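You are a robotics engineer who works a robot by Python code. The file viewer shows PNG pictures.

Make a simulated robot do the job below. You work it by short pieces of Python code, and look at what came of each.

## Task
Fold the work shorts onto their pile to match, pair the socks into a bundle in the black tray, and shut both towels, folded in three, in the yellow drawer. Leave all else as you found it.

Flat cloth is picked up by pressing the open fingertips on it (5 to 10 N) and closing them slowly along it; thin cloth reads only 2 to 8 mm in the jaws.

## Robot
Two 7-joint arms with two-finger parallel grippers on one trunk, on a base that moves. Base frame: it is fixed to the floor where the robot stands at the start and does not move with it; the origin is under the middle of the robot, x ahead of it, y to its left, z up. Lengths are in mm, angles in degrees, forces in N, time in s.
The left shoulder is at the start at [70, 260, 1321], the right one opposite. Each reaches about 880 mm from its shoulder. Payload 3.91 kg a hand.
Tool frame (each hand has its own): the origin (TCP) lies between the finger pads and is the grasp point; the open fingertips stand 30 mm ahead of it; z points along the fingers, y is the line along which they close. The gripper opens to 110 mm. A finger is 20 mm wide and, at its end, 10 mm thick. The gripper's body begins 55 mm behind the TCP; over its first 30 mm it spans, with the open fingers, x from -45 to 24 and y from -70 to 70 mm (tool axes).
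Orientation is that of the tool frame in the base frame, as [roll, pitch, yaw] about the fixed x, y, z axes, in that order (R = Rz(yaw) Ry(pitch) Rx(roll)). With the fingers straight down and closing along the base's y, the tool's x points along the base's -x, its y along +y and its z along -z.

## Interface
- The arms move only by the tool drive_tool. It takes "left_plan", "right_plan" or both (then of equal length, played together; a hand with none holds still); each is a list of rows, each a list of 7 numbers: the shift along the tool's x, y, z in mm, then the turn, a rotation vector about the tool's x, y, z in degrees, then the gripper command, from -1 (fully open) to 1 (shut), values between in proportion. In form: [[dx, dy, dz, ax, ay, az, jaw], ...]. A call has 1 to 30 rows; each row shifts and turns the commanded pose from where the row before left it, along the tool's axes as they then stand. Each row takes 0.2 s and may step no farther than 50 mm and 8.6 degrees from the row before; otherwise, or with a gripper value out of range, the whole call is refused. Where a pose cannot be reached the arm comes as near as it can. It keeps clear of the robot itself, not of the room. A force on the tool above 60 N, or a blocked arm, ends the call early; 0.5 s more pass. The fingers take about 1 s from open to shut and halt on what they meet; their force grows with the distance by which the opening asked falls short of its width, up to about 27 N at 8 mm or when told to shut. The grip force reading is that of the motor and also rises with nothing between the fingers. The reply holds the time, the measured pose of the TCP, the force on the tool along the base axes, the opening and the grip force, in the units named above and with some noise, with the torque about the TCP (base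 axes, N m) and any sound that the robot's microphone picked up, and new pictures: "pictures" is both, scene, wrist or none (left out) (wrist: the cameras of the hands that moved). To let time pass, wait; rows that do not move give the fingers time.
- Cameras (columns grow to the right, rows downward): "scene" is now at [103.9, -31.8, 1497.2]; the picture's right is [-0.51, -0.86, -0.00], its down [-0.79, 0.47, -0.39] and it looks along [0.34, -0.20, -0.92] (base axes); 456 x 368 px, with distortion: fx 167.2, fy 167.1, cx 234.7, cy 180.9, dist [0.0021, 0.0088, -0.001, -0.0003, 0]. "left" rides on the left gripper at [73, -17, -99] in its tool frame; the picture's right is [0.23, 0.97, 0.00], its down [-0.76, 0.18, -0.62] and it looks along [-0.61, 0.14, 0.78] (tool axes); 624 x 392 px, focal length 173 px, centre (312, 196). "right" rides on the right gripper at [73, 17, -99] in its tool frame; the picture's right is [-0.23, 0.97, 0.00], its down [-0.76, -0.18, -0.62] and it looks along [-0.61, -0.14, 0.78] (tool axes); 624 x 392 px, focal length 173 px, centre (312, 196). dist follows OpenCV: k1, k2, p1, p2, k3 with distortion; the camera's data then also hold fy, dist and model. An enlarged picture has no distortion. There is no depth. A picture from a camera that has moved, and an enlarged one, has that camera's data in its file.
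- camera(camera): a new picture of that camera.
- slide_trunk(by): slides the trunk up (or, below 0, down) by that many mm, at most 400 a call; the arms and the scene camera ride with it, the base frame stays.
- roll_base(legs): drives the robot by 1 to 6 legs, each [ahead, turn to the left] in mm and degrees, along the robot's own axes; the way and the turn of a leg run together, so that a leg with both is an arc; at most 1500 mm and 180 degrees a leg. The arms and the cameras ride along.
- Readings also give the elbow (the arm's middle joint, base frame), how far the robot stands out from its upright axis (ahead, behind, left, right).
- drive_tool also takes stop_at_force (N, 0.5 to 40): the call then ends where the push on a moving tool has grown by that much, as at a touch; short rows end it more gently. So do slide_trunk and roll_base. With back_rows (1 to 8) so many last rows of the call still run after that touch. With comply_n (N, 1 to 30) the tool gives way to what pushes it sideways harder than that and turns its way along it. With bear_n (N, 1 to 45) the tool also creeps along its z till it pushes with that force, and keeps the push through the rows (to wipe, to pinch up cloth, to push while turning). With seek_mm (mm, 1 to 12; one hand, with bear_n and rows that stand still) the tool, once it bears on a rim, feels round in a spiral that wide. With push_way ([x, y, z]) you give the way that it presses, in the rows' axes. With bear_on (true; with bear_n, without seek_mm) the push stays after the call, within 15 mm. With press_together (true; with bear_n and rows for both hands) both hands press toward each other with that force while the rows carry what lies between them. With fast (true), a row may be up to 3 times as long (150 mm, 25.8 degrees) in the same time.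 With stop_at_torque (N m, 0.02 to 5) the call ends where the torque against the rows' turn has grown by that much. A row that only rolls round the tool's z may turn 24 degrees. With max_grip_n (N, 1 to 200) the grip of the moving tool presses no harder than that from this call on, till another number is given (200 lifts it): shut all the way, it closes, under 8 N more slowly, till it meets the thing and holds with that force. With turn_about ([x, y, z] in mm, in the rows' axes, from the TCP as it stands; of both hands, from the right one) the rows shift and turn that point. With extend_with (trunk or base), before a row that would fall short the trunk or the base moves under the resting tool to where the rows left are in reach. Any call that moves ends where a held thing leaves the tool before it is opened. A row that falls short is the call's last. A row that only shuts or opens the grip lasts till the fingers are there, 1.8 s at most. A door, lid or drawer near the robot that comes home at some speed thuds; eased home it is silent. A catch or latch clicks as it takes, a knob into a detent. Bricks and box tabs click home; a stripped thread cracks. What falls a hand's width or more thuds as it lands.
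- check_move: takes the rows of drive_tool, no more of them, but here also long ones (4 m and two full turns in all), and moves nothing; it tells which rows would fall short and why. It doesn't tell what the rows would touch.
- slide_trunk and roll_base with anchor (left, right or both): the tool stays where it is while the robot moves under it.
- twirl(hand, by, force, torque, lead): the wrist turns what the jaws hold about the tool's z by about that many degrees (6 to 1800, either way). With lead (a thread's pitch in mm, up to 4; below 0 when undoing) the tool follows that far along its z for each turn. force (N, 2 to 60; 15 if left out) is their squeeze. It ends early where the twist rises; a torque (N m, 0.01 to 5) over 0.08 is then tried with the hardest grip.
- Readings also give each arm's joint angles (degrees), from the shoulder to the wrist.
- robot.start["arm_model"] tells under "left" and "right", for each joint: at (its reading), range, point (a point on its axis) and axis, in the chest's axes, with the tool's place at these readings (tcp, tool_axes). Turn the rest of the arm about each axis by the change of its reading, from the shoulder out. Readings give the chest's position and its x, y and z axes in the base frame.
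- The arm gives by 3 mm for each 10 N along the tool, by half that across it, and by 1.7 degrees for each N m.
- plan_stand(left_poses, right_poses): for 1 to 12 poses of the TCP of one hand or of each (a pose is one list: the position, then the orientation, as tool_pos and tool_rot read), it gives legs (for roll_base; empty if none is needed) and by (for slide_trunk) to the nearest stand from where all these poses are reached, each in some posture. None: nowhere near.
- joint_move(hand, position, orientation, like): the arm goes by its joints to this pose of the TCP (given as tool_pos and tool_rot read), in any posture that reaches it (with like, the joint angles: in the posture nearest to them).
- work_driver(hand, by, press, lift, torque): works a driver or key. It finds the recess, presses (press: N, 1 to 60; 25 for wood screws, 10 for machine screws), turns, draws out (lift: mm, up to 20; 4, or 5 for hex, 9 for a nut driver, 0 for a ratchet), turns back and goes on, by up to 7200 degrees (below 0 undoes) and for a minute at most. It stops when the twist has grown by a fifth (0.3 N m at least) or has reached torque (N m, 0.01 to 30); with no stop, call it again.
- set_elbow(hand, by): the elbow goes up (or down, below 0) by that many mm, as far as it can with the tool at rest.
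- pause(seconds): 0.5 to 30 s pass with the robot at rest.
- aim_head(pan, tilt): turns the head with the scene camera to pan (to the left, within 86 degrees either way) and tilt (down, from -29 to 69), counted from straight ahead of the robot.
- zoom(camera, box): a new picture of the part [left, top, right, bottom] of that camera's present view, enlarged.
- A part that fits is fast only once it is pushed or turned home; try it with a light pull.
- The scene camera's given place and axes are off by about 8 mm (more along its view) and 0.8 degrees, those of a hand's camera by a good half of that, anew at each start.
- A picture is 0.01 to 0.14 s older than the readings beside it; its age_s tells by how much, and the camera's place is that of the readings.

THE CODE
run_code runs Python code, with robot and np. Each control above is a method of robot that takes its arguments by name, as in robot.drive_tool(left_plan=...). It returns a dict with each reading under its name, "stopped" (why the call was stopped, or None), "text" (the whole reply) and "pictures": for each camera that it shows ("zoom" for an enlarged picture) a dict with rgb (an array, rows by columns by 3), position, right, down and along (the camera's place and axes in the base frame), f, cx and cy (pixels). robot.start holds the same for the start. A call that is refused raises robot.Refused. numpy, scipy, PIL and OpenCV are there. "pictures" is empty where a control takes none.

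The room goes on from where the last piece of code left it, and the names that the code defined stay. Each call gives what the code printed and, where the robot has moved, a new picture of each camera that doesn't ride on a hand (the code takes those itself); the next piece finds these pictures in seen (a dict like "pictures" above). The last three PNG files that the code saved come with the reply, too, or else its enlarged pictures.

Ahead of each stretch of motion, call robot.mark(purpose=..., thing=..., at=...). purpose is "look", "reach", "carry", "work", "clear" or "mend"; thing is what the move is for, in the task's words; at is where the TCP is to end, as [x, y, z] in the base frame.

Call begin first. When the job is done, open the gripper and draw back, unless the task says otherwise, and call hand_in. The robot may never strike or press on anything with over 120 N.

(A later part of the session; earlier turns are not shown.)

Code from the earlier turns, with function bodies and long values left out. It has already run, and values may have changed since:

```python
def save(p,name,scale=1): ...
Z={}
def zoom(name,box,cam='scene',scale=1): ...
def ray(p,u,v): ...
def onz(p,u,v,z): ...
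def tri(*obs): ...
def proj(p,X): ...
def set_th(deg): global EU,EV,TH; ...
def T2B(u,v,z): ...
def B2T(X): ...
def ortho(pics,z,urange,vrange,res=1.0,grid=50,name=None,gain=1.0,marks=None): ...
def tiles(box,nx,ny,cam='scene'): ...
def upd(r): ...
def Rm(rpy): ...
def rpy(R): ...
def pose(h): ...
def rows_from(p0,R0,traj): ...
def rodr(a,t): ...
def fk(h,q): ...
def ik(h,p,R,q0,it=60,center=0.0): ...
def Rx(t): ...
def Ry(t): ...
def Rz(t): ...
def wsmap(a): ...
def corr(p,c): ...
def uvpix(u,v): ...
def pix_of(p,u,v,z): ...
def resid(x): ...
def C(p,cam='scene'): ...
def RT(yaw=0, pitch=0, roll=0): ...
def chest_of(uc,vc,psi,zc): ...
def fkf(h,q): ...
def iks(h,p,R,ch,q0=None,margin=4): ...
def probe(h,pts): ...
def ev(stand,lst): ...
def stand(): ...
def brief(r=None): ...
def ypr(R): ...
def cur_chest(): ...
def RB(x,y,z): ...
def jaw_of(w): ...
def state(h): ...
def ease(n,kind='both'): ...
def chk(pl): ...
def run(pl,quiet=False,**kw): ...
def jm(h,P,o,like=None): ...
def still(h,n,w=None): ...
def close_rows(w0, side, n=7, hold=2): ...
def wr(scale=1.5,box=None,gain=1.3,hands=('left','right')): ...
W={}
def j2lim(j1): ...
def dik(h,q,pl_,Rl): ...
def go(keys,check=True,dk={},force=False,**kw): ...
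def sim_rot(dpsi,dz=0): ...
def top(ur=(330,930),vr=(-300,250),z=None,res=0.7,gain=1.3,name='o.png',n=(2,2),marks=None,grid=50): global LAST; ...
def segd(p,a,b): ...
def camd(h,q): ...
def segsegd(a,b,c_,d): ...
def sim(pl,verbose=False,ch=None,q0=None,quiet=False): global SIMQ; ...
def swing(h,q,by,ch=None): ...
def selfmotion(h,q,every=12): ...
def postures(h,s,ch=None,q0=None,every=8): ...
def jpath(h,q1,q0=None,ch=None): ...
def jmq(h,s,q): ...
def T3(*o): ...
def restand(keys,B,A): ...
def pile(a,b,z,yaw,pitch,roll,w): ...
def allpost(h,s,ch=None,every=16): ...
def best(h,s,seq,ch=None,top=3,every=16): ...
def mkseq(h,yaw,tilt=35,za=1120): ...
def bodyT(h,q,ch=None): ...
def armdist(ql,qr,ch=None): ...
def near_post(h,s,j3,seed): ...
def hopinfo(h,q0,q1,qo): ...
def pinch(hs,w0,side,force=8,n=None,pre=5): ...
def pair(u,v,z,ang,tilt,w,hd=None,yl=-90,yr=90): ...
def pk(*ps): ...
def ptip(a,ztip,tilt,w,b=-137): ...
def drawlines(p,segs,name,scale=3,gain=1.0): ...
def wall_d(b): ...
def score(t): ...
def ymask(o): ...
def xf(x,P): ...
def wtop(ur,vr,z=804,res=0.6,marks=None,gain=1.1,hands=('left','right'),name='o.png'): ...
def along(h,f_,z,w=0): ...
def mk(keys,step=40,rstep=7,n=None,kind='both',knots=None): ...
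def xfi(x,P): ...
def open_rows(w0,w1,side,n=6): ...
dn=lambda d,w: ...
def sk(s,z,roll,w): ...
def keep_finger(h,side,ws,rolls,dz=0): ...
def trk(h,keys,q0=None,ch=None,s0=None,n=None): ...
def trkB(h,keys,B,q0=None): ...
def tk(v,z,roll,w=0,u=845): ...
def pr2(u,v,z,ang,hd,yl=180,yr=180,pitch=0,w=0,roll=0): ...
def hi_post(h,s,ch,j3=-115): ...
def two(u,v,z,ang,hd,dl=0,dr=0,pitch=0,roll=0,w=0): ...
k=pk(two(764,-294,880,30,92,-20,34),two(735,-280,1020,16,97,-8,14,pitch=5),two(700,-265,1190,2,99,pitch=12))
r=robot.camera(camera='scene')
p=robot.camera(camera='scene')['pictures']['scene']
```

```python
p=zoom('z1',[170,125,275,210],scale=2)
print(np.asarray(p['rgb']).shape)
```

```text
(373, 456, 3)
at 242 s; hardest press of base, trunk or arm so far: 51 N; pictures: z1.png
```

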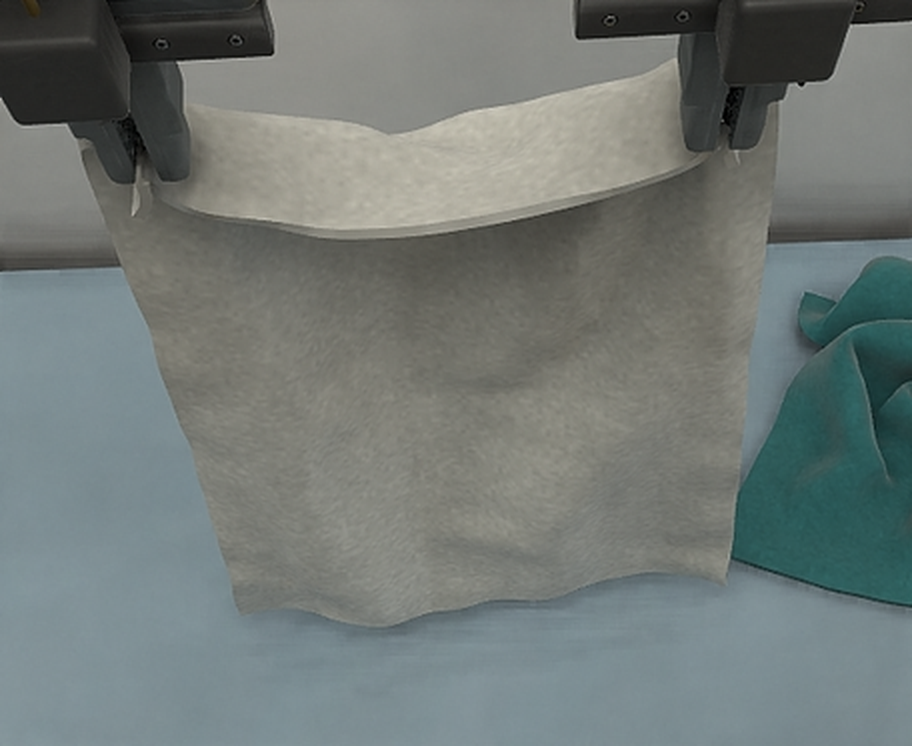

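```python
pz=C(Z['z1'])
for z in [801,820,840,860,880,900]:
    a=B2T(onz(pz,120,306.5,z)); b=B2T(onz(pz,364,292.5,z)); m=B2T(onz(pz,190,313,z)); print(z,a.round(),b.round(),m.round(),np.linalg.norm(a-b).round())
# top features
for nm,(x,y) in dict(l=(42,72),r=(389,50),edge=(170,119),back=(197,66)).items():
    print(nm,[B2T(onz(pz,x,y,z)).round().tolist() for z in (1200,1215,1230)])
pl_=C(W['left'],'left'); pr_=C(W['right'],'right')
pzl=zoom('zl',[250,80,570,240],cam='left',scale=1.5); pzr=zoom('zr',[80,80,400,240],cam='right',scale=1.5)
```

```text
801 [ 737. -123.  801.] [ 741. -423.  801.] [ 724. -208.  801.] 300.0
820 [ 727. -127.  820.] [ 732. -420.  820.] [ 715. -210.  820.] 293.0
840 [ 718. -131.  840.] [ 722. -416.  840.] [ 705. -212.  840.] 286.0
860 [ 708. -135.  860.] [ 712. -413.  860.] [ 696. -214.  860.] 278.0
880 [ 698. -139.  880.] [ 702. -410.  880.] [ 686. -216.  880.] 271.0
900 [ 688. -143.  900.] [ 692. -407.  900.] [ 677. -218.  900.] 263.0
l [[740.0, -137.0, 1200.0], [725.0, -143.0, 1215.0], [710.0, -148.0, 1230.0]]
r [[751.0, -400.0, 1200.0], [736.0, -396.0, 1215.0], [721.0, -392.0, 1230.0]]
edge [[690.0, -234.0, 1200.0], [677.0, -236.0, 1215.0], [664.0, -238.0, 1230.0]]
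back [[741.0, -253.0, 1200.0], [726.0, -254.0, 1215.0], [711.0, -256.0, 1230.0]]
at 242 s; hardest press of base, trunk or arm so far: 51 N; pictures: zl.png, zr.png
```

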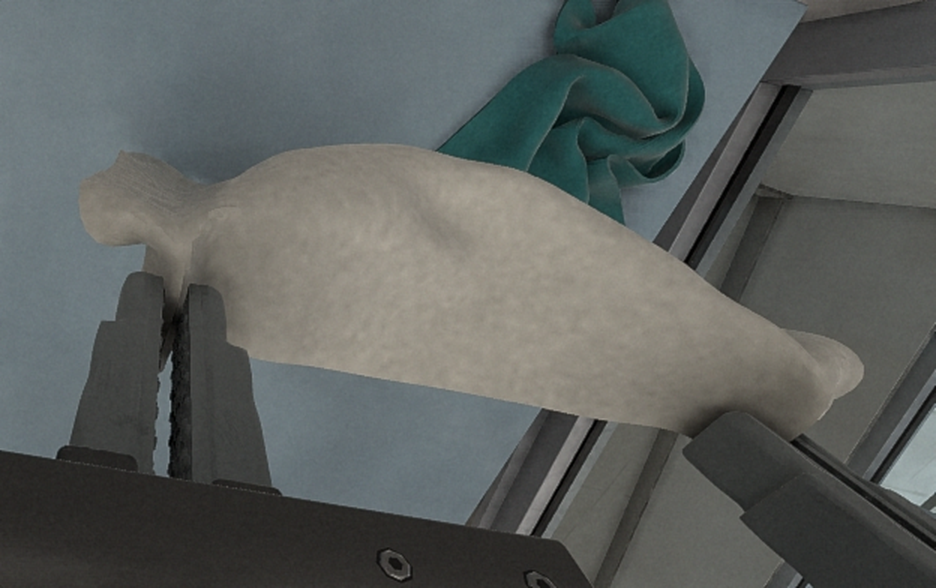

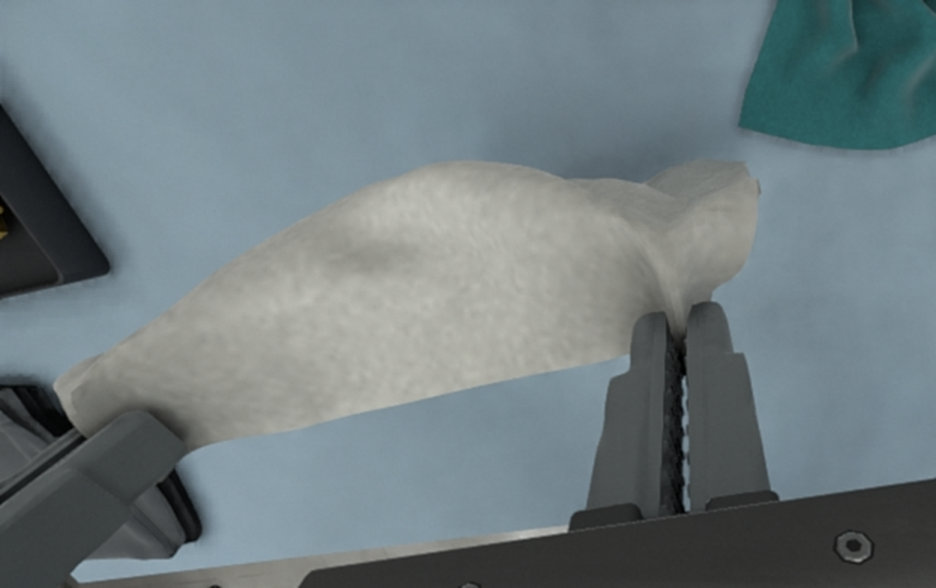

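```python
zl=C(Z['zl'],'left'); zr=C(Z['zr'],'right')
print(T3((pz,120,306.5),(zl,122/1.5,151/1.5)))
print(T3((pz,364,292.5),(zr,745/1.5,162/1.5)))
print(T3((pz,364,292.5),(zr,760/1.5,187/1.5)))
a=zoom('zl2',[265,110,325,170],cam='left',scale=1.2); b=zoom('zr2',[290,105,365,180],cam='right',scale=1.2)
for z in [801,820,840,860]:
    A=onz(pz,120,306.5,z); B_=onz(pz,364,292.5,z)
    print(z,proj(C(a,'left'),A)[0].round()*1.2,proj(C(b,'right'),B_)[0].round()*1.2)
```

```text
(array([ 727.8, -124.6,  818.3]), [1.7, 1.7])
(array([ 732.7, -417.4,  819. ]), [2.3, 2.3])
(array([ 712.5, -418.4,  858.6]), [5.1, 5.1])
801 [[355.2 -19.2]] [[430.8  38.4]]
820 [[357.6  12. ]] [[429.6  62.4]]
840 [[361.2  45.6]] [[428.4  90. ]]
860 [[363.6  81.6]] [[427.2 120. ]]
at 242 s; hardest press of base, trunk or arm so far: 51 N; pictures: zl2.png, zr2.png
```

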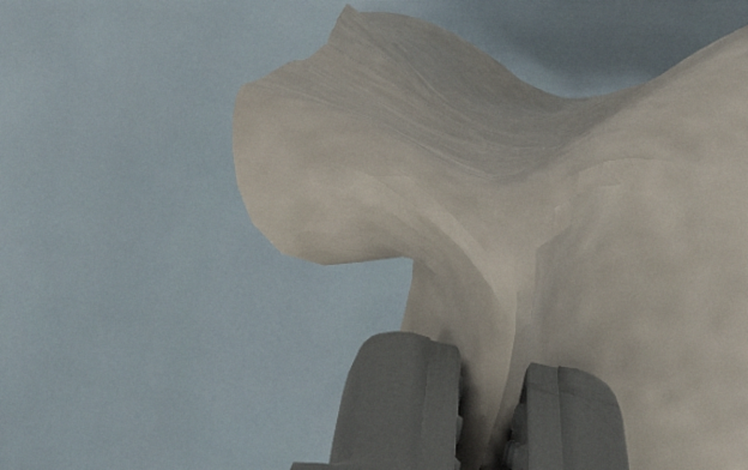

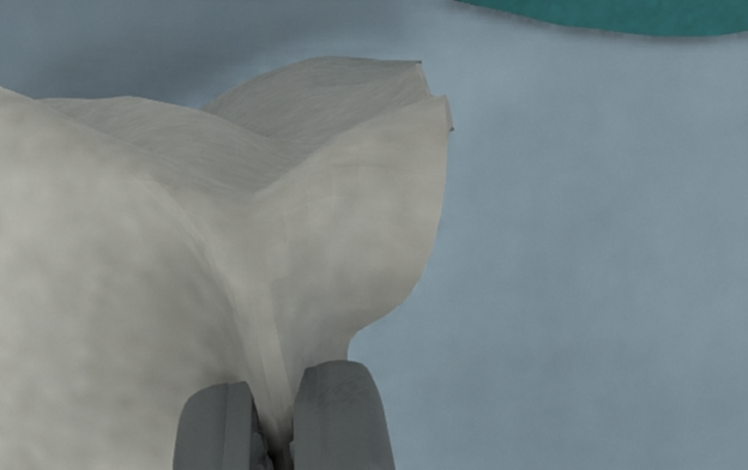

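```python
print([k for k in Z.keys()])
save(robot.start['pictures']['scene'],'s0.png',2)
```

```text
['sign', 'pile', 'shorts', 'towels', 'socks', 'tray', 'rz', 'lz', 'under', 'other', 'pile2', 'zr1', 'arms', 'zb', 'wall', 'toe', 'hang', 'z', 'zs', 'z1', 'zl', 'zr', 'zl2', 'zr2']
at 242 s; hardest press of base, trunk or arm so far: 51 N; pictures: s0.png
```

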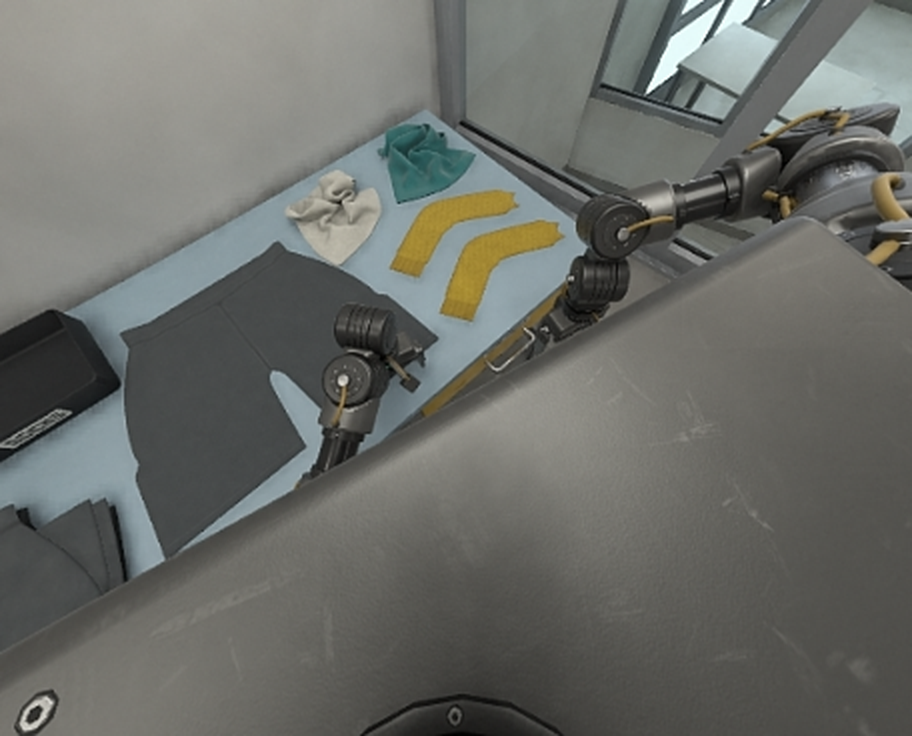

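```python
def Fk(uf,zf,v,pitch,ang=0,hd=99,w=0):
    p=np.radians(pitch); return two(uf-30*np.sin(p),v,zf+30*np.cos(p),ang,hd,pitch=pitch,w=w)
def drape_keys(u0,v,ztouch=1210,a=158,Lf=422):
    K=[]
    for us,d,pt in [(-25,-18,8),(25,12,8),(72,60,10),(112,100,12),(149,140,12),(122,165,10),(92,210,6),(40,262,2),(-20,322,0),(-70,372,0),(-93,405,0)]:
        K.append(Fk(u0+us-25,ztouch-d,v,pt))
    return K
K=drape_keys(455,-130)
for B in [(-40,-310,15,1424),(-20,-300,15,1424),(0,-300,15,1424),(-20,-315,20,1424),(-40,-290,10,1424),(20,-305,18,1424)]:
    print(B,[ (h,trkB(h,[k[h] for k in K],B)) for h in ('left','right')])
```

```text
(-40, -310, 15, 1424) [('left', (27.7, 177, 0, 15, 392, [70, 14, -132, 83, -41, -14, -35])), ('right', (13.3, 176, 0, 14, 392, [67, -7, -132, 77, -48, -15, 12]))]
(-20, -300, 15, 1424) [('left', (29.4, 174, 0, 15, 392, [69, 14, -132, 86, -42, -17, -32])), ('right', (13.9, 174, 0, 14, 392, [66, -6, -132, 81, -48, -18, 15]))]
(0, -300, 15, 1424) [('left', (31.9, 171, 0, 14, 392, [69, 15, -133, 90, -42, -20, -31])), ('right', (12.8, 173, 0, 14, 392, [66, -7, -132, 84, -49, -20, 18]))]
(-20, -315, 20, 1424) [('left', (22.8, 177, 0, 14, 392, [70, 10, -133, 82, -42, -13, -36])), ('right', (16.9, 173, 0, 14, 392, [66, -3, -131, 83, -48, -19, 18]))]
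(-40, -290, 10, 1424) [('left', (33.8, 174, 0, 15, 392, [69, 17, -132, 87, -41, -18, -30])), ('right', (10.9, 177, 0, 14, 391, [67, -9, -133, 76, -48, -13, 9]))]
(20, -305, 18, 1424) [('left', (30.2, 171, 0, 14, 392, [69, 14, -133, 91, -42, -21, -32])), ('right', (13.7, 171, 0, 14, 392, [65, -6, -132, 87, -50, -23, 22]))]
at 242 s; hardest press of base, trunk or arm so far: 51 N; pictures: none, as the robot has not moved
```

```python
K=drape_keys(455,-140)
B=(-57,-304,18,1424)
print([ (h,trkB(h,[k[h] for k in K],B)) for h in ('left','right')])
robot.mark(purpose='carry',thing='white towel',at=T2B(405,-140,1258).tolist())
r=upd(robot.roll_base(legs=[[-140,-2],[-130,18]])); brief(r)
```

```text
[('left', (17.9, 180, 0, 14, 392, [70, 6, -133, 76, -42, -9, -35])), ('right', (19.6, 175, 0, 13, 392, [67, -1, -131, 81, -47, -16, 11]))]
t 245.4 stand (np.float64(-57.4), np.float64(-311.0), np.float64(18.1), 1424.4)
  left T [ 383.9  -61.  1256.2] ypr [-1.619e+02 -1.150e+01 -1.000e-01] F [0.0, -0.1, 0.1] w 5.4 g 6.4 q [118, 14, -110, 115, -69, 8, 10] elb [ 229.  123. 1592.]
  right T [ 443.8 -249.6 1257. ] ypr [-1.62e+02 -1.13e+01 -1.00e-01] F [0.3, 0.3, -0.3] w 3.9 g 27.5 q [119, 13, -111, 114, -68, 9, 10] elb [ 425. -488. 1596.]
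at 246 s; hardest press of base, trunk or arm so far: 51 N; pictures: scene
```

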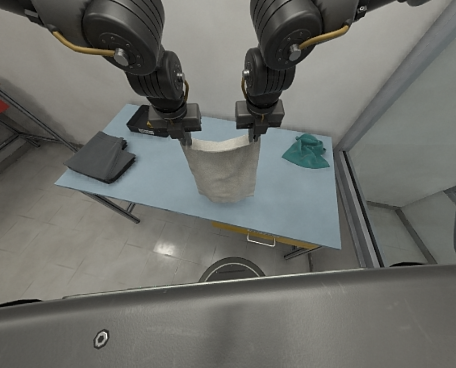

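```python
robot.mark(purpose='work',thing='white towel',at=T2B(343,-140,836).tolist())
r=go(pk(K[0]),step=25,rstep=3)
p=zoom('z1',[165,120,285,220],scale=2)
pd=zoom('drawer',[200,205,330,270],scale=2)
```

```text
7 rows: every row is in reach
  sim left chest margin 36.5 cam 189 err 0 qmin [118, 14, -112, 109, -69, 8, -17] qmax [118, 17, -110, 115, -66, 13, 8] elbow zmin 1586 vmin 125
  sim right chest margin 30.4 cam 189 err 0 qmin [119, 8, -110, 115, -71, 9, 12] qmax [119, 13, -107, 116, -68, 13, 34] elbow zmin 1594 vmin -485
  arm-arm axis distance 195
t 248.1 stand (np.float64(-57.4), np.float64(-311.0), np.float64(18.1), 1424.5)
  left T [ 396.9  -40.9 1259.3] ypr [-1.798e+02 -8.100e+00  1.000e-01] F [-0.4, -0.8, 0.3] w 5.1 g 6.6 q [118, 18, -112, 109, -67, 13, -17] elb [ 221.  143. 1586.]
  right T [ 396.5 -239.2 1258.8] ypr [-179.7   -8.2    0.2] F [0.4, 0.2, -0.1] w 3.9 g 27.3 q [118, 8, -107, 116, -71, 13, 34] elb [ 419. -456. 1597.]
at 249 s; hardest press of base, trunk or arm so far: 51 N; pictures: scene, z1.png, drawer.png
```

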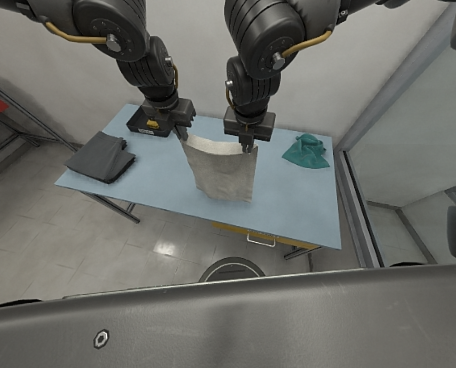

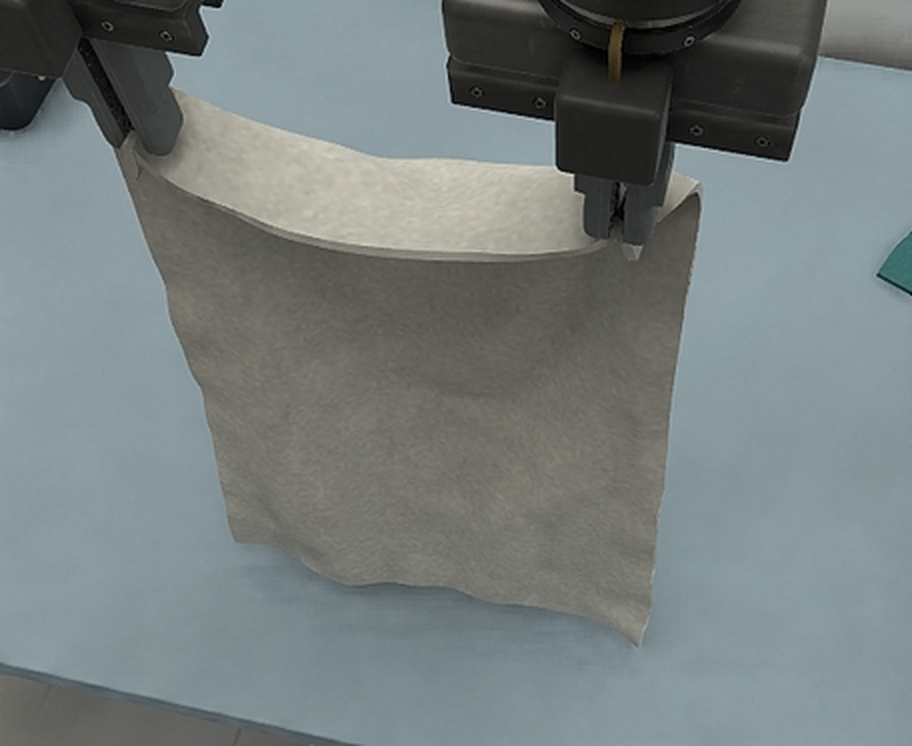

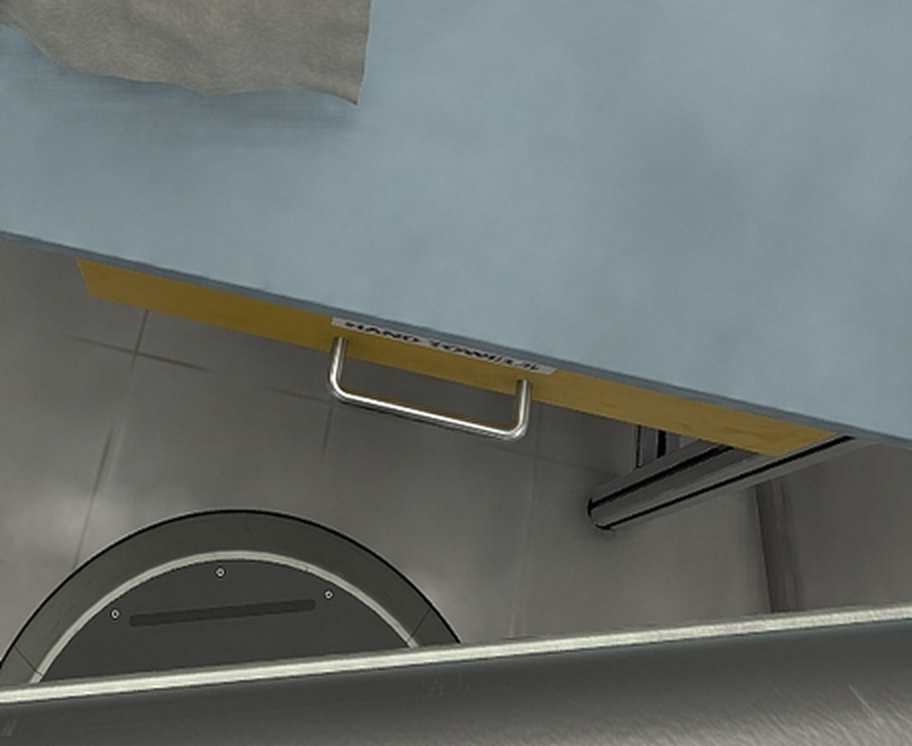

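```python
DR1=C(Z['drawer'])
r=go(pk(*K[1:5]),step=24,rstep=3)
p=zoom('z1',[165,110,285,210],scale=2)
top((300,800),(-400,120),z=804,res=0.7,gain=1.2)
None
```

```text
11 rows: every row is in reach
  sim left chest margin 19.0 cam 189 err 0 qmin [95, -3, -126, 54, -67, 10, -43] qmax [117, 17, -112, 107, -53, 16, -18] elbow zmin 1440 vmin 32
  sim right chest margin 28.8 cam 186 err 0 qmin [99, 7, -124, 79, -71, 2, 1] qmax [118, 10, -108, 115, -59, 13, 32] elbow zmin 1467 vmin -462
  arm-arm axis distance 183
t 254.7 stand (np.float64(-57.4), np.float64(-311.0), np.float64(18.1), 1424.3)
  left T [ 572.6  -41.9 1099.2] ypr [179.9 -12.1  -0.4] F [-0.2, -0.5, 0.4] w 5.1 g 6.6 q [95, -3, -125, 54, -54, 16, -44] elb [ 302.   31. 1439.]
  right T [ 573.  -239.7 1099.9] ypr [180.  -12.   -0.4] F [0.2, 0.2, -0.1] w 3.9 g 26.5 q [99, 7, -124, 79, -59, 3, 1] elb [ 455. -442. 1468.]
at 256 s; hardest press of base, trunk or arm so far: 51 N; pictures: scene, z1.png, o.png
```

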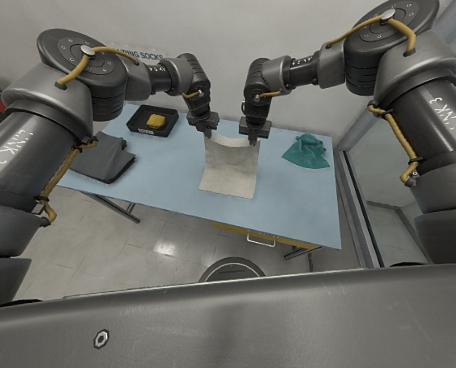

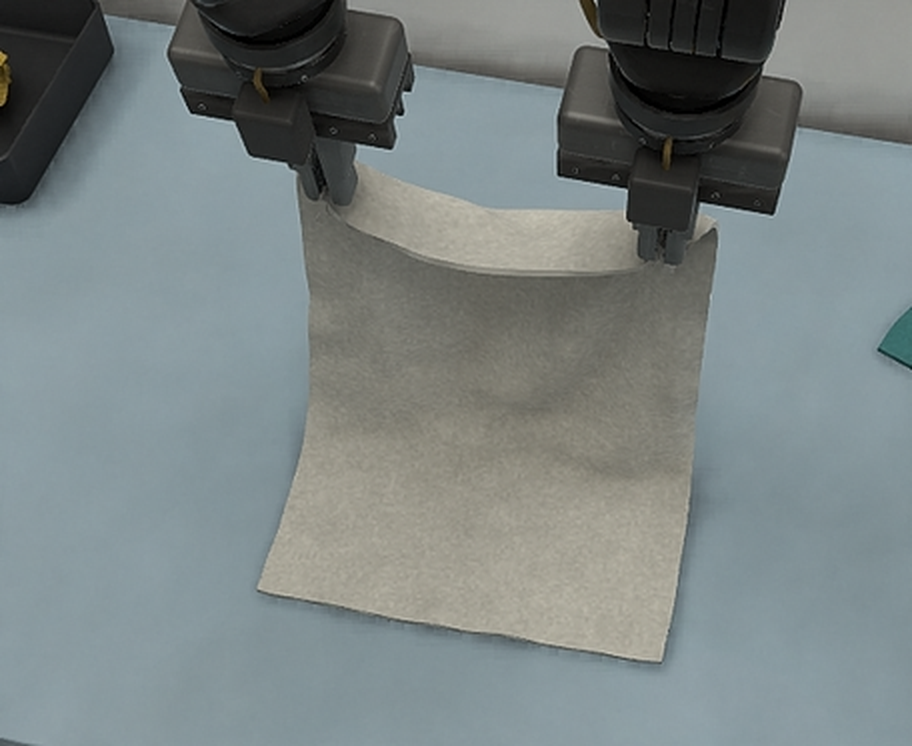

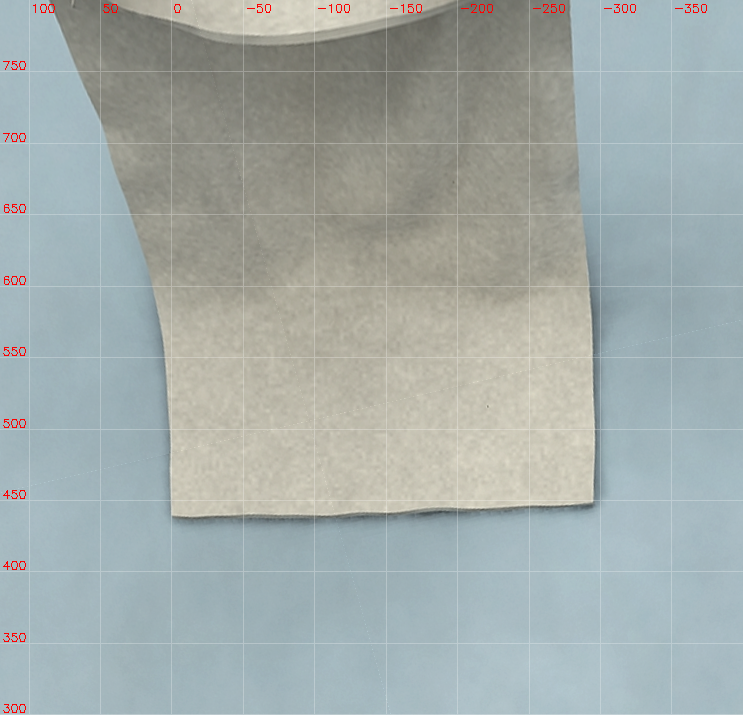

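```python
E0w=[(439,0),(448,-296)]
def ret_keys(u0,v0,ang,lst,ztouch=1210):
    return [Fk(u0+us-25,ztouch-d,v0+(us-25)*np.tan(np.radians(ang)),pt,ang=ang) for us,d,pt in lst]
K2=ret_keys(445,-147,1.5,[(126,160,10),(92,210,6),(42,262,3),(5,298,2)])
r=go(pk(*K2),step=26,rstep=3)
p=zoom('z1',[165,110,285,210],scale=2)
wtop((350,750),(-340,50),z=806,res=0.6)
```

```text
10 rows: every row is in reach
  sim left chest margin 20.0 cam 184 err 0 qmin [82, -2, -126, 57, -55, -1, -42] qmax [95, 5, -123, 75, -51, 14, -34] elbow zmin 1351 vmin 38
  sim right chest margin 26.9 cam 180 err 0 qmin [82, 5, -126, 80, -59, -8, 1] qmax [99, 8, -124, 87, -53, 3, 9] elbow zmin 1352 vmin -445
  arm-arm axis distance 186
t 258.3 stand (np.float64(-57.4), np.float64(-311.0), np.float64(18.1), 1424.5)
  left T [421.6 -48.8 942.6] ypr [-1.785e+02 -2.100e+00  1.000e-01] F [-0.2, -0.6, 0.5] w 5.1 g 6.6 q [82, 5, -127, 76, -50, -1, -33] elb [ 282.   83. 1354.]
  right T [ 426.2 -246.1  942. ] ypr [-178.7   -1.8    0.2] F [0.3, 0.0, -0.1] w 3.9 g 27.2 q [80, 6, -123, 86, -56, -9, 8] elb [ 447. -434. 1344.]
at 258 s; hardest press of base, trunk or arm so far: 51 N; pictures: scene, z1.png, o.png
```

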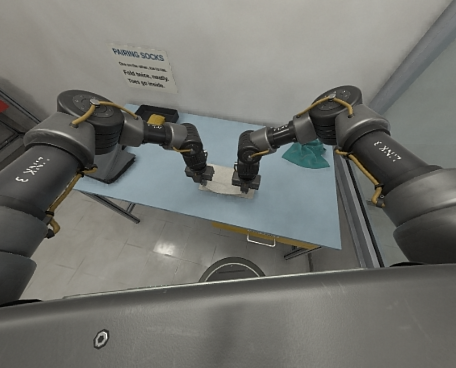

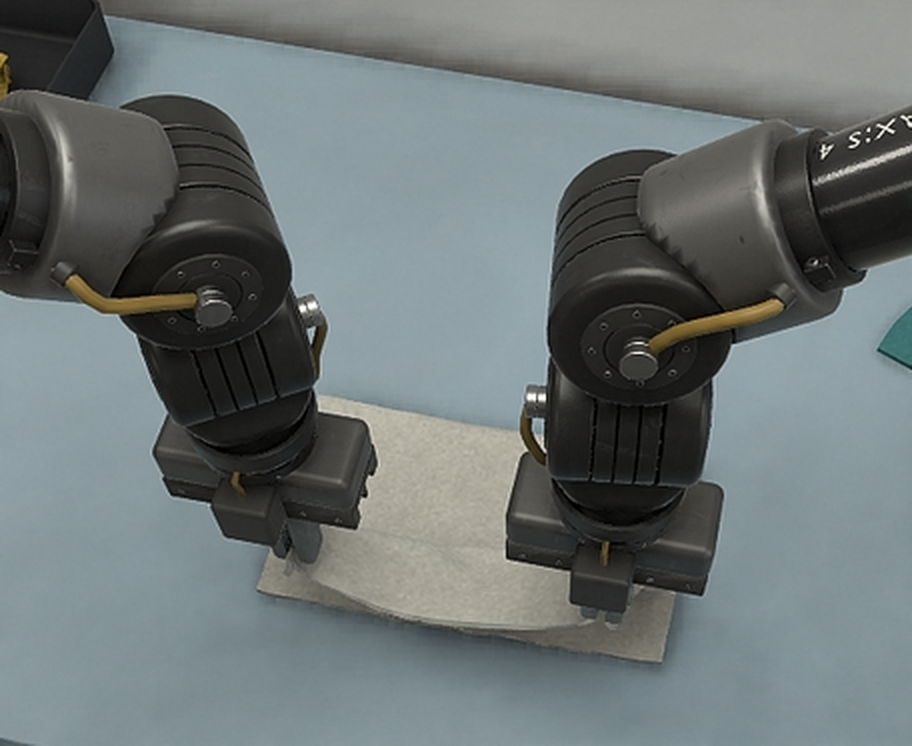

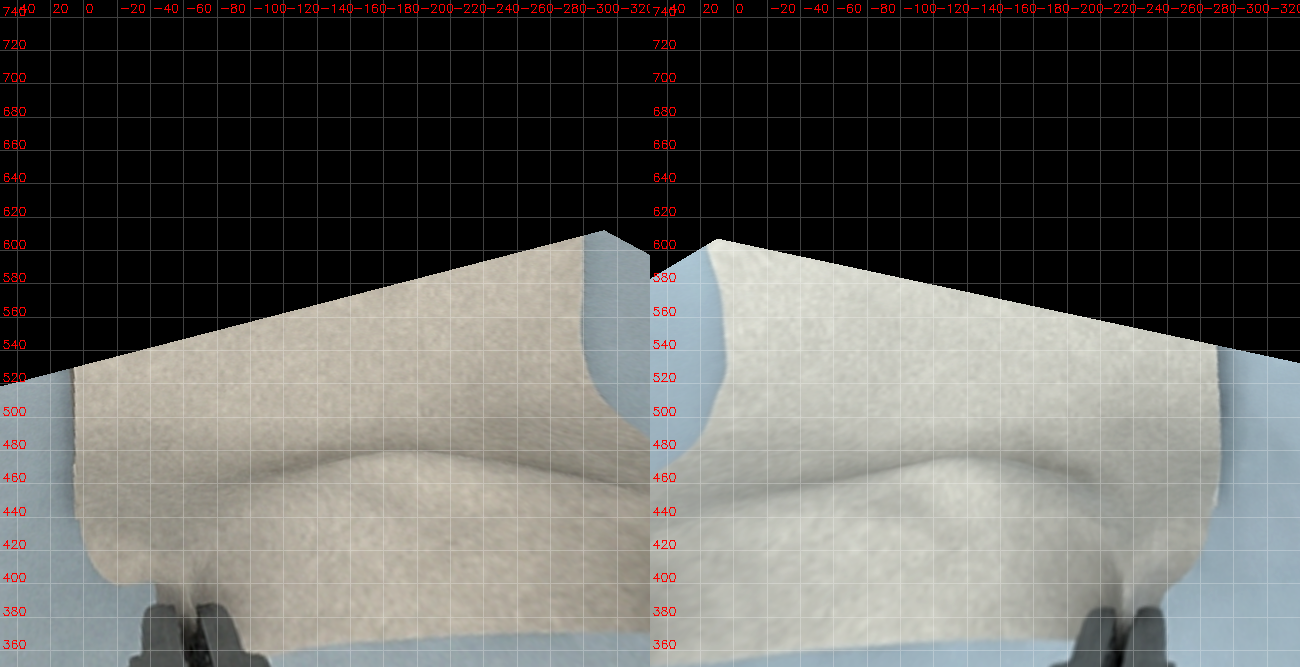

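```python
pz=C(Z['z1'])
for (x,y) in [(325,397),(420,412),(540,434)]:
    print([B2T(onz(pz,x/2,y/2,z)).round().tolist() for z in (810,818)])
for (x,y) in [(258,591),(662,661)]: print(B2T(onz(pz,x/2,y/2,803)).round())
wr(scale=1.4,gain=1.0)
```

```text
[[610.0, 2.0, 810.0], [605.0, -1.0, 818.0]]
[[614.0, -75.0, 810.0], [608.0, -77.0, 818.0]]
[[615.0, -171.0, 810.0], [609.0, -172.0, 818.0]]
[438.  -1. 803.]
[ 450. -295.  803.]
at 258 s; hardest press of base, trunk or arm so far: 51 N; pictures: w.png
```

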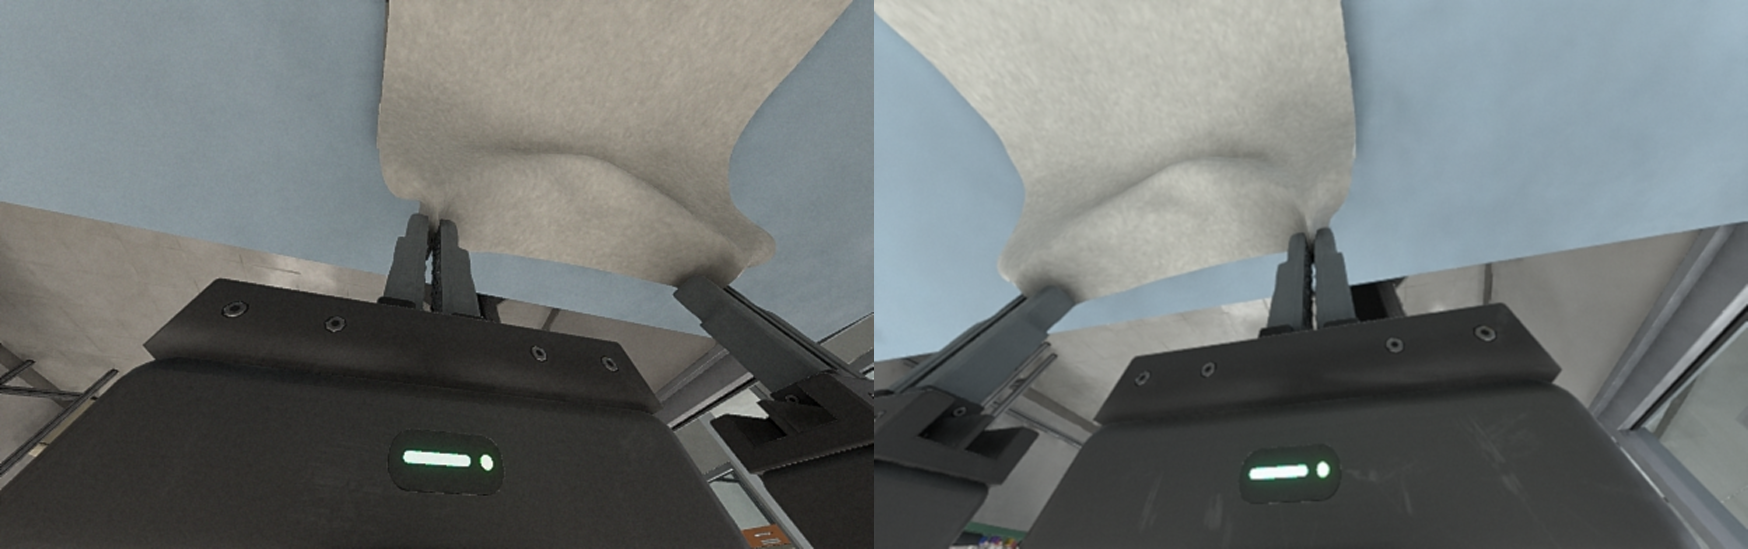

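```python
r=go(pk(Fk(409,955,-148,2,ang=1.8)),step=14,rstep=3)
p=zoom('z1',[165,110,285,210],scale=2)
wtop((350,750),(-340,50),z=806,res=0.6)
```

```text
4 rows: every row is in reach
  sim left chest margin 27.9 cam 183 err 0 qmin [83, 6, -127, 78, -54, -3, -32] qmax [87, 8, -125, 86, -51, -1, -28] elbow zmin 1360 vmin 87
  sim right chest margin 28.0 cam 179 err 0 qmin [81, 6, -123, 88, -59, -10, 9] qmax [85, 7, -121, 95, -56, -10, 14] elbow zmin 1350 vmin -439
  arm-arm axis distance 196
t 260.0 stand (np.float64(-57.4), np.float64(-311.0), np.float64(18.1), 1424.5)
  left T [404.9 -49.4 985.6] ypr [-178.4   -1.8    0.2] F [-0.3, -0.4, -0.2] w 5.1 g 6.7 q [87, 8, -124, 86, -54, -2, -28] elb [ 279.  103. 1387.]
  right T [ 411.  -246.9  984.7] ypr [-1.785e+02 -2.300e+00  1.000e-01] F [0.5, 0.3, -0.3] w 3.9 g 27.3 q [85, 7, -121, 95, -60, -10, 14] elb [ 454. -439. 1373.]
at 260 s; hardest press of base, trunk or arm so far: 51 N; pictures: scene, z1.png, o.png
```

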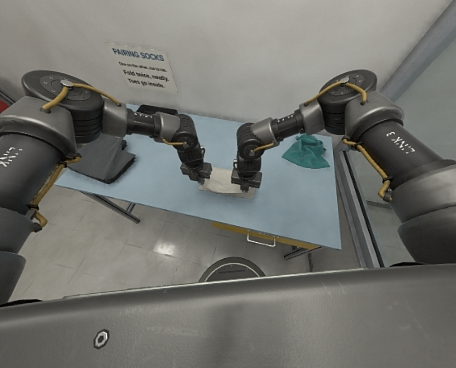

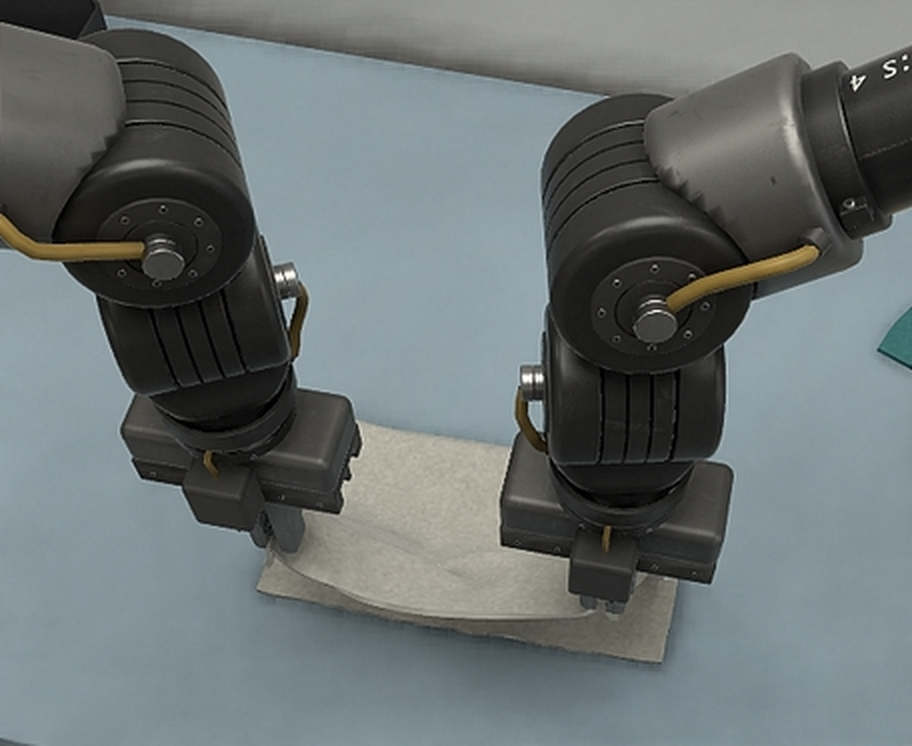

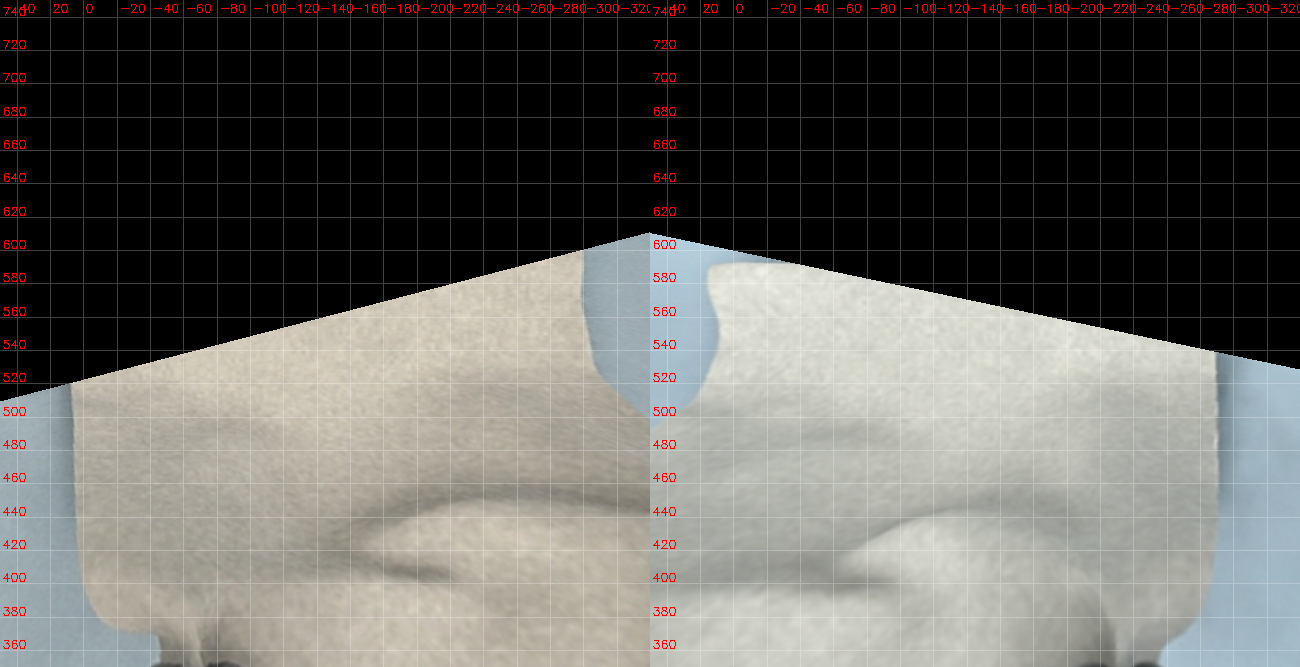

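```python
pz=C(Z['z1'])
for (x,y) in [(365,423),(440,434),(510,447)]:
    print([B2T(onz(pz,x/2,y/2,z)).round().tolist() for z in (810,818)])
for (x,y) in [(258,591),(662,661)]: print(B2T(onz(pz,x/2,y/2,803)).round())
```

```text
[[594.0, -36.0, 810.0], [588.0, -38.0, 818.0]]
[[597.0, -95.0, 810.0], [592.0, -97.0, 818.0]]
[[597.0, -151.0, 810.0], [592.0, -152.0, 818.0]]
[438.  -1. 803.]
[ 450. -295.  803.]
at 260 s; hardest press of base, trunk or arm so far: 51 N; pictures: none, as the robot has not moved
```

```python
r=go(pk(Fk(383,900,-149,1,ang=2),Fk(347,850,-150,0,ang=2),Fk(331,818,-150.5,0,ang=2),Fk(328,807,-151,0,ang=2)),step=26,rstep=3)
wtop((260,560),(-340,50),z=804,res=0.6)
top((280,680),(-360,60),z=806,res=0.6,gain=1.2,name='o2.png');None
```

```text
8 rows: every row is in reach
  sim left chest margin 28.2 cam 178 err 0 qmin [70, 8, -131, 79, -53, -12, -32] qmax [86, 8, -125, 86, -44, -3, -28] elbow zmin 1274 vmin 92
  sim right chest margin 20.9 cam 173 err 0 qmin [66, 1, -128, 82, -59, -19, 8] qmax [83, 7, -121, 95, -49, -11, 14] elbow zmin 1253 vmin -438
  arm-arm axis distance 196
t 262.3 stand (np.float64(-57.4), np.float64(-311.0), np.float64(18.1), 1424.6)
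  left T [324.3 -51.6 836.8] ypr [-1.779e+02 -1.000e-01  0.000e+00] F [-0.3, -0.3, 0.3] w 5.4 g 6.3 q [67, 10, -125, 78, -48, -15, -36] elb [ 241.  102. 1261.]
  right T [ 330.7 -249.9  836.9] ypr [-177.7   -0.    -0.3] F [0.7, -0.4, 0.0] w 3.9 g 26.8 q [64, 2, -125, 82, -51, -21, 6] elb [ 406. -423. 1246.]
at 262 s; hardest press of base, trunk or arm so far: 51 N; pictures: scene, o.png, o2.png
```

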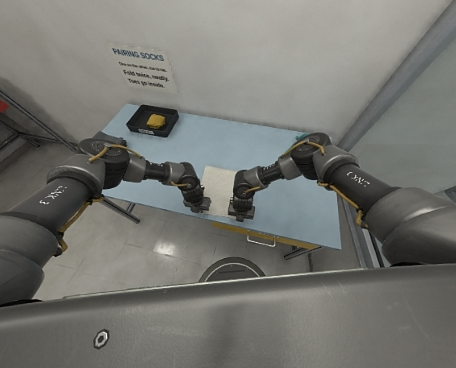

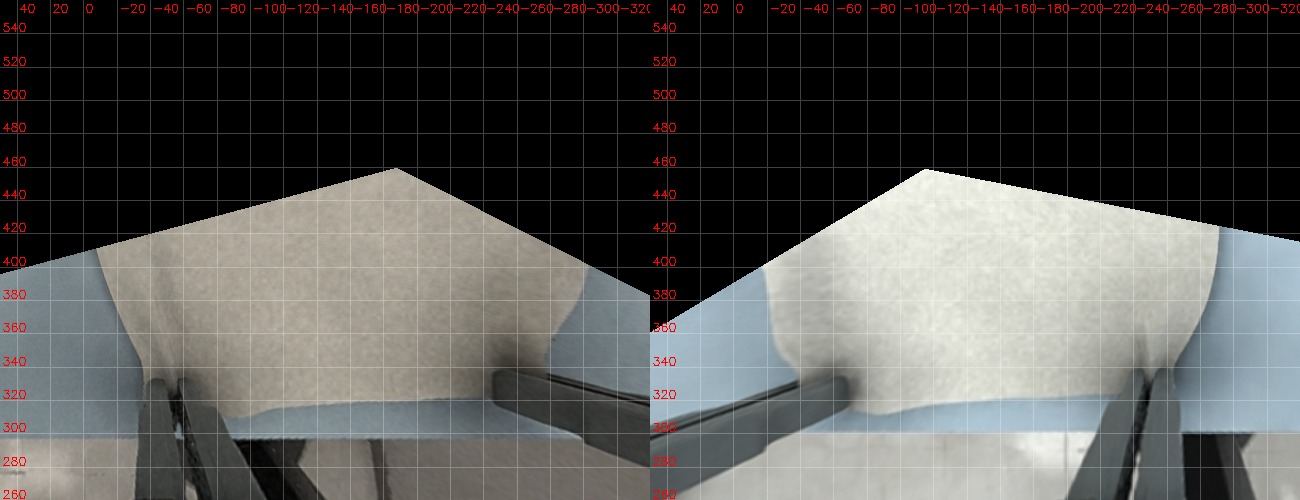

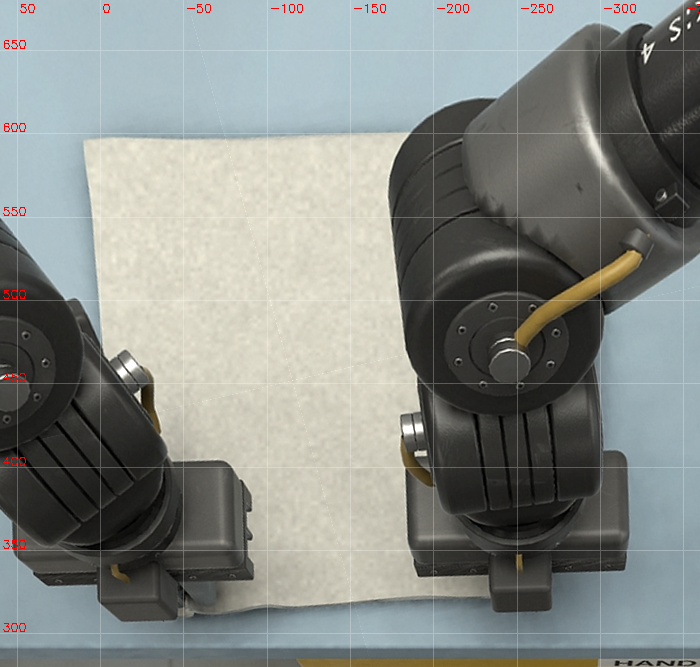

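```python
pl={'left_plan':still('left',3,0)+open_rows(4,42,+1,6)+[[0,0,0,0,0,0,jaw_of(42)]],'right_plan':still('right',3,0)+open_rows(4,42,-1,6)+[[0,0,0,0,0,0,jaw_of(42)]]}
print(pl['left_plan'][0],pl['left_plan'][3])
r=run(pl,bear_n=3)
wtop((260,480),(-340,50),z=804,res=0.6)
```

```text
[0, 0, 0, 0, 0, 0, 1.0] [0.0, -3.166666666666666, 0.0, 0.0, 0.0, 0.0, 0.8121212121212121]
t 264.8 stand (np.float64(-57.4), np.float64(-311.0), np.float64(18.1), 1424.6)
  left T [323.  -32.1 836. ] ypr [-1.779e+02 -2.000e-01  1.000e-01] F [-0.4, -0.5, 0.1] w 42.0 g 0.1 q [67, 12, -125, 78, -46, -15, -38] elb [ 235.  116. 1263.]
  right T [ 331.5 -269.1  833.8] ypr [-177.6   -0.2   -0.3] F [0.0, 0.8, 2.8] w 42.3 g 0.0 q [64, 5, -125, 84, -50, -22, 5] elb [ 410. -441. 1244.]
at 265 s; hardest press of base, trunk or arm so far: 51 N; pictures: scene, o.png
```

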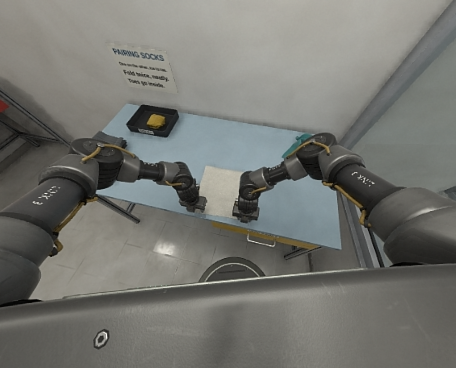

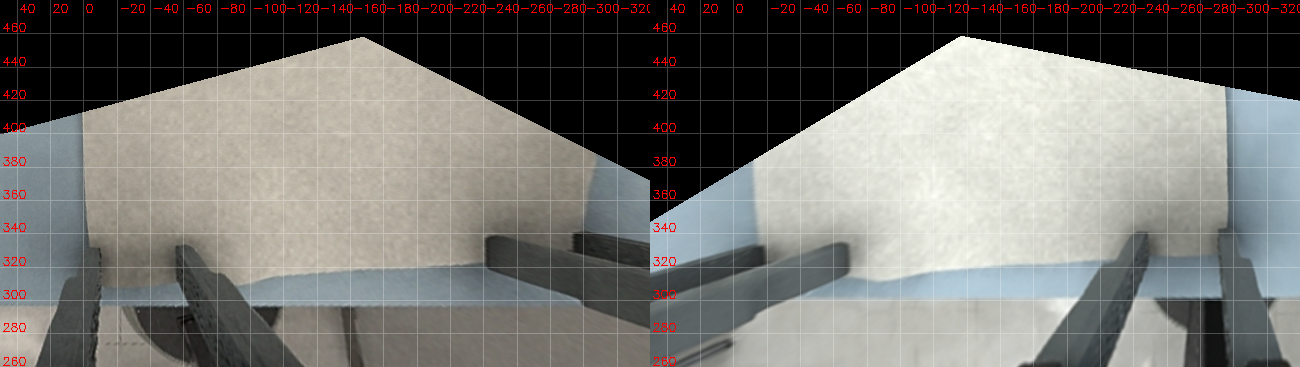

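```python
def corner_pinch(c,d,inw,w=40,side_in=8,edge_in=16):
    # c corner, d unit vector along the held edge away from the corner, inw unit vector into the cloth
    c=np.array(c,float); d=np.array(d,float)/np.linalg.norm(d); n=np.array([-d[1],d[0]]); n*=np.sign(n@np.array(inw))
    return c+d*(side_in+5+w/2)+n*edge_in
TL=corner_pinch((761,-418),(-0.35,-0.94),(1,0)); TR=corner_pinch((755,-700),(-0.45,0.89),(1,0)); print(TL,TR)
A=stand()
for B in [(213,-336,-18,1350),(213,-336,-18,1380),(213,-336,-22,1350)]:
    G={'left':(*TL,836,180-20.5,0,0,40),'right':(*TR,836,180+27,0,0,40)}
    out=[]
    for h in G:
        up=np.array(G[h],float); up[2]=950
        k0=np.array(state(h)); k0[2]=900
        pre=restand([up],B,A)[0]
        a=trk(h,[k0,pre]); b=trk(h,[G[h]],q0=a[-1],ch=chest_of(*B),s0=up)
        out.append((h,pre.round(),a,b))
    print(B); [print('  ',o) for o in out]
```

```text
[ 764.47940395 -454.5088174 ] [ 754.3883463 -663.3308593]
(213, -336, -18, 1350)
   ('left', array([ 458.,  -82., 1025.,  196.,    0.,    0.,   40.]), (7.4, 158, 66, 2, 488, [35, -7, -35, 77, 38, -114, 170]), (-1.2, 161, 0, 2, 176, [31, -15, -24, 57, 40, -91, 166]))
   ('right', array([ 573., -256., 1025.,  243.,    0.,    0.,   40.]), (0.5, 164, 789, 2, 402, [120, -22, -146, 142, -82, -104, -170]), (0.5, 168, 834, 2, 311, [122, -22, -146, 142, -82, -97, -170]))
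(213, -336, -18, 1380)
   ('left', array([458., -82., 995., 196.,   0.,   0.,  40.]), (6.1, 162, 53, 2, 491, [34, -8, -36, 72, 43, -110, 170]), (-3.1, 166, 0, 3, 176, [31, -17, -19, 50, 36, -84, 166]))
   ('right', array([ 573., -256.,  995.,  243.,    0.,    0.,   40.]), (0.5, 168, 799, 2, 402, [117, -22, -146, 142, -82, -100, -170]), (0.5, 166, 852, 2, 313, [124, -22, -146, 142, -82, -102, -170]))
(213, -336, -22, 1350)
   ('left', array([ 441.,  -46., 1025.,  200.,    0.,    0.,   40.]), (10.2, 158, 76, 2, 504, [32, -4, -33, 80, 38, -114, 170]), (2.1, 158, 1, 2, 176, [29, -11, -24, 62, 44, -94, 164]))
   ('right', array([ 568., -213., 1025.,  247.,    0.,    0.,   40.]), (0.5, 156, 796, 2, 402, [124, -22, -146, 142, -82, -114, -170]), (0.5, 156, 842, 2, 304, [116, -22, -146, 142, -82, -114, -170]))
at 265 s; hardest press of base, trunk or arm so far: 51 N; pictures: none, as the robot has not moved
```

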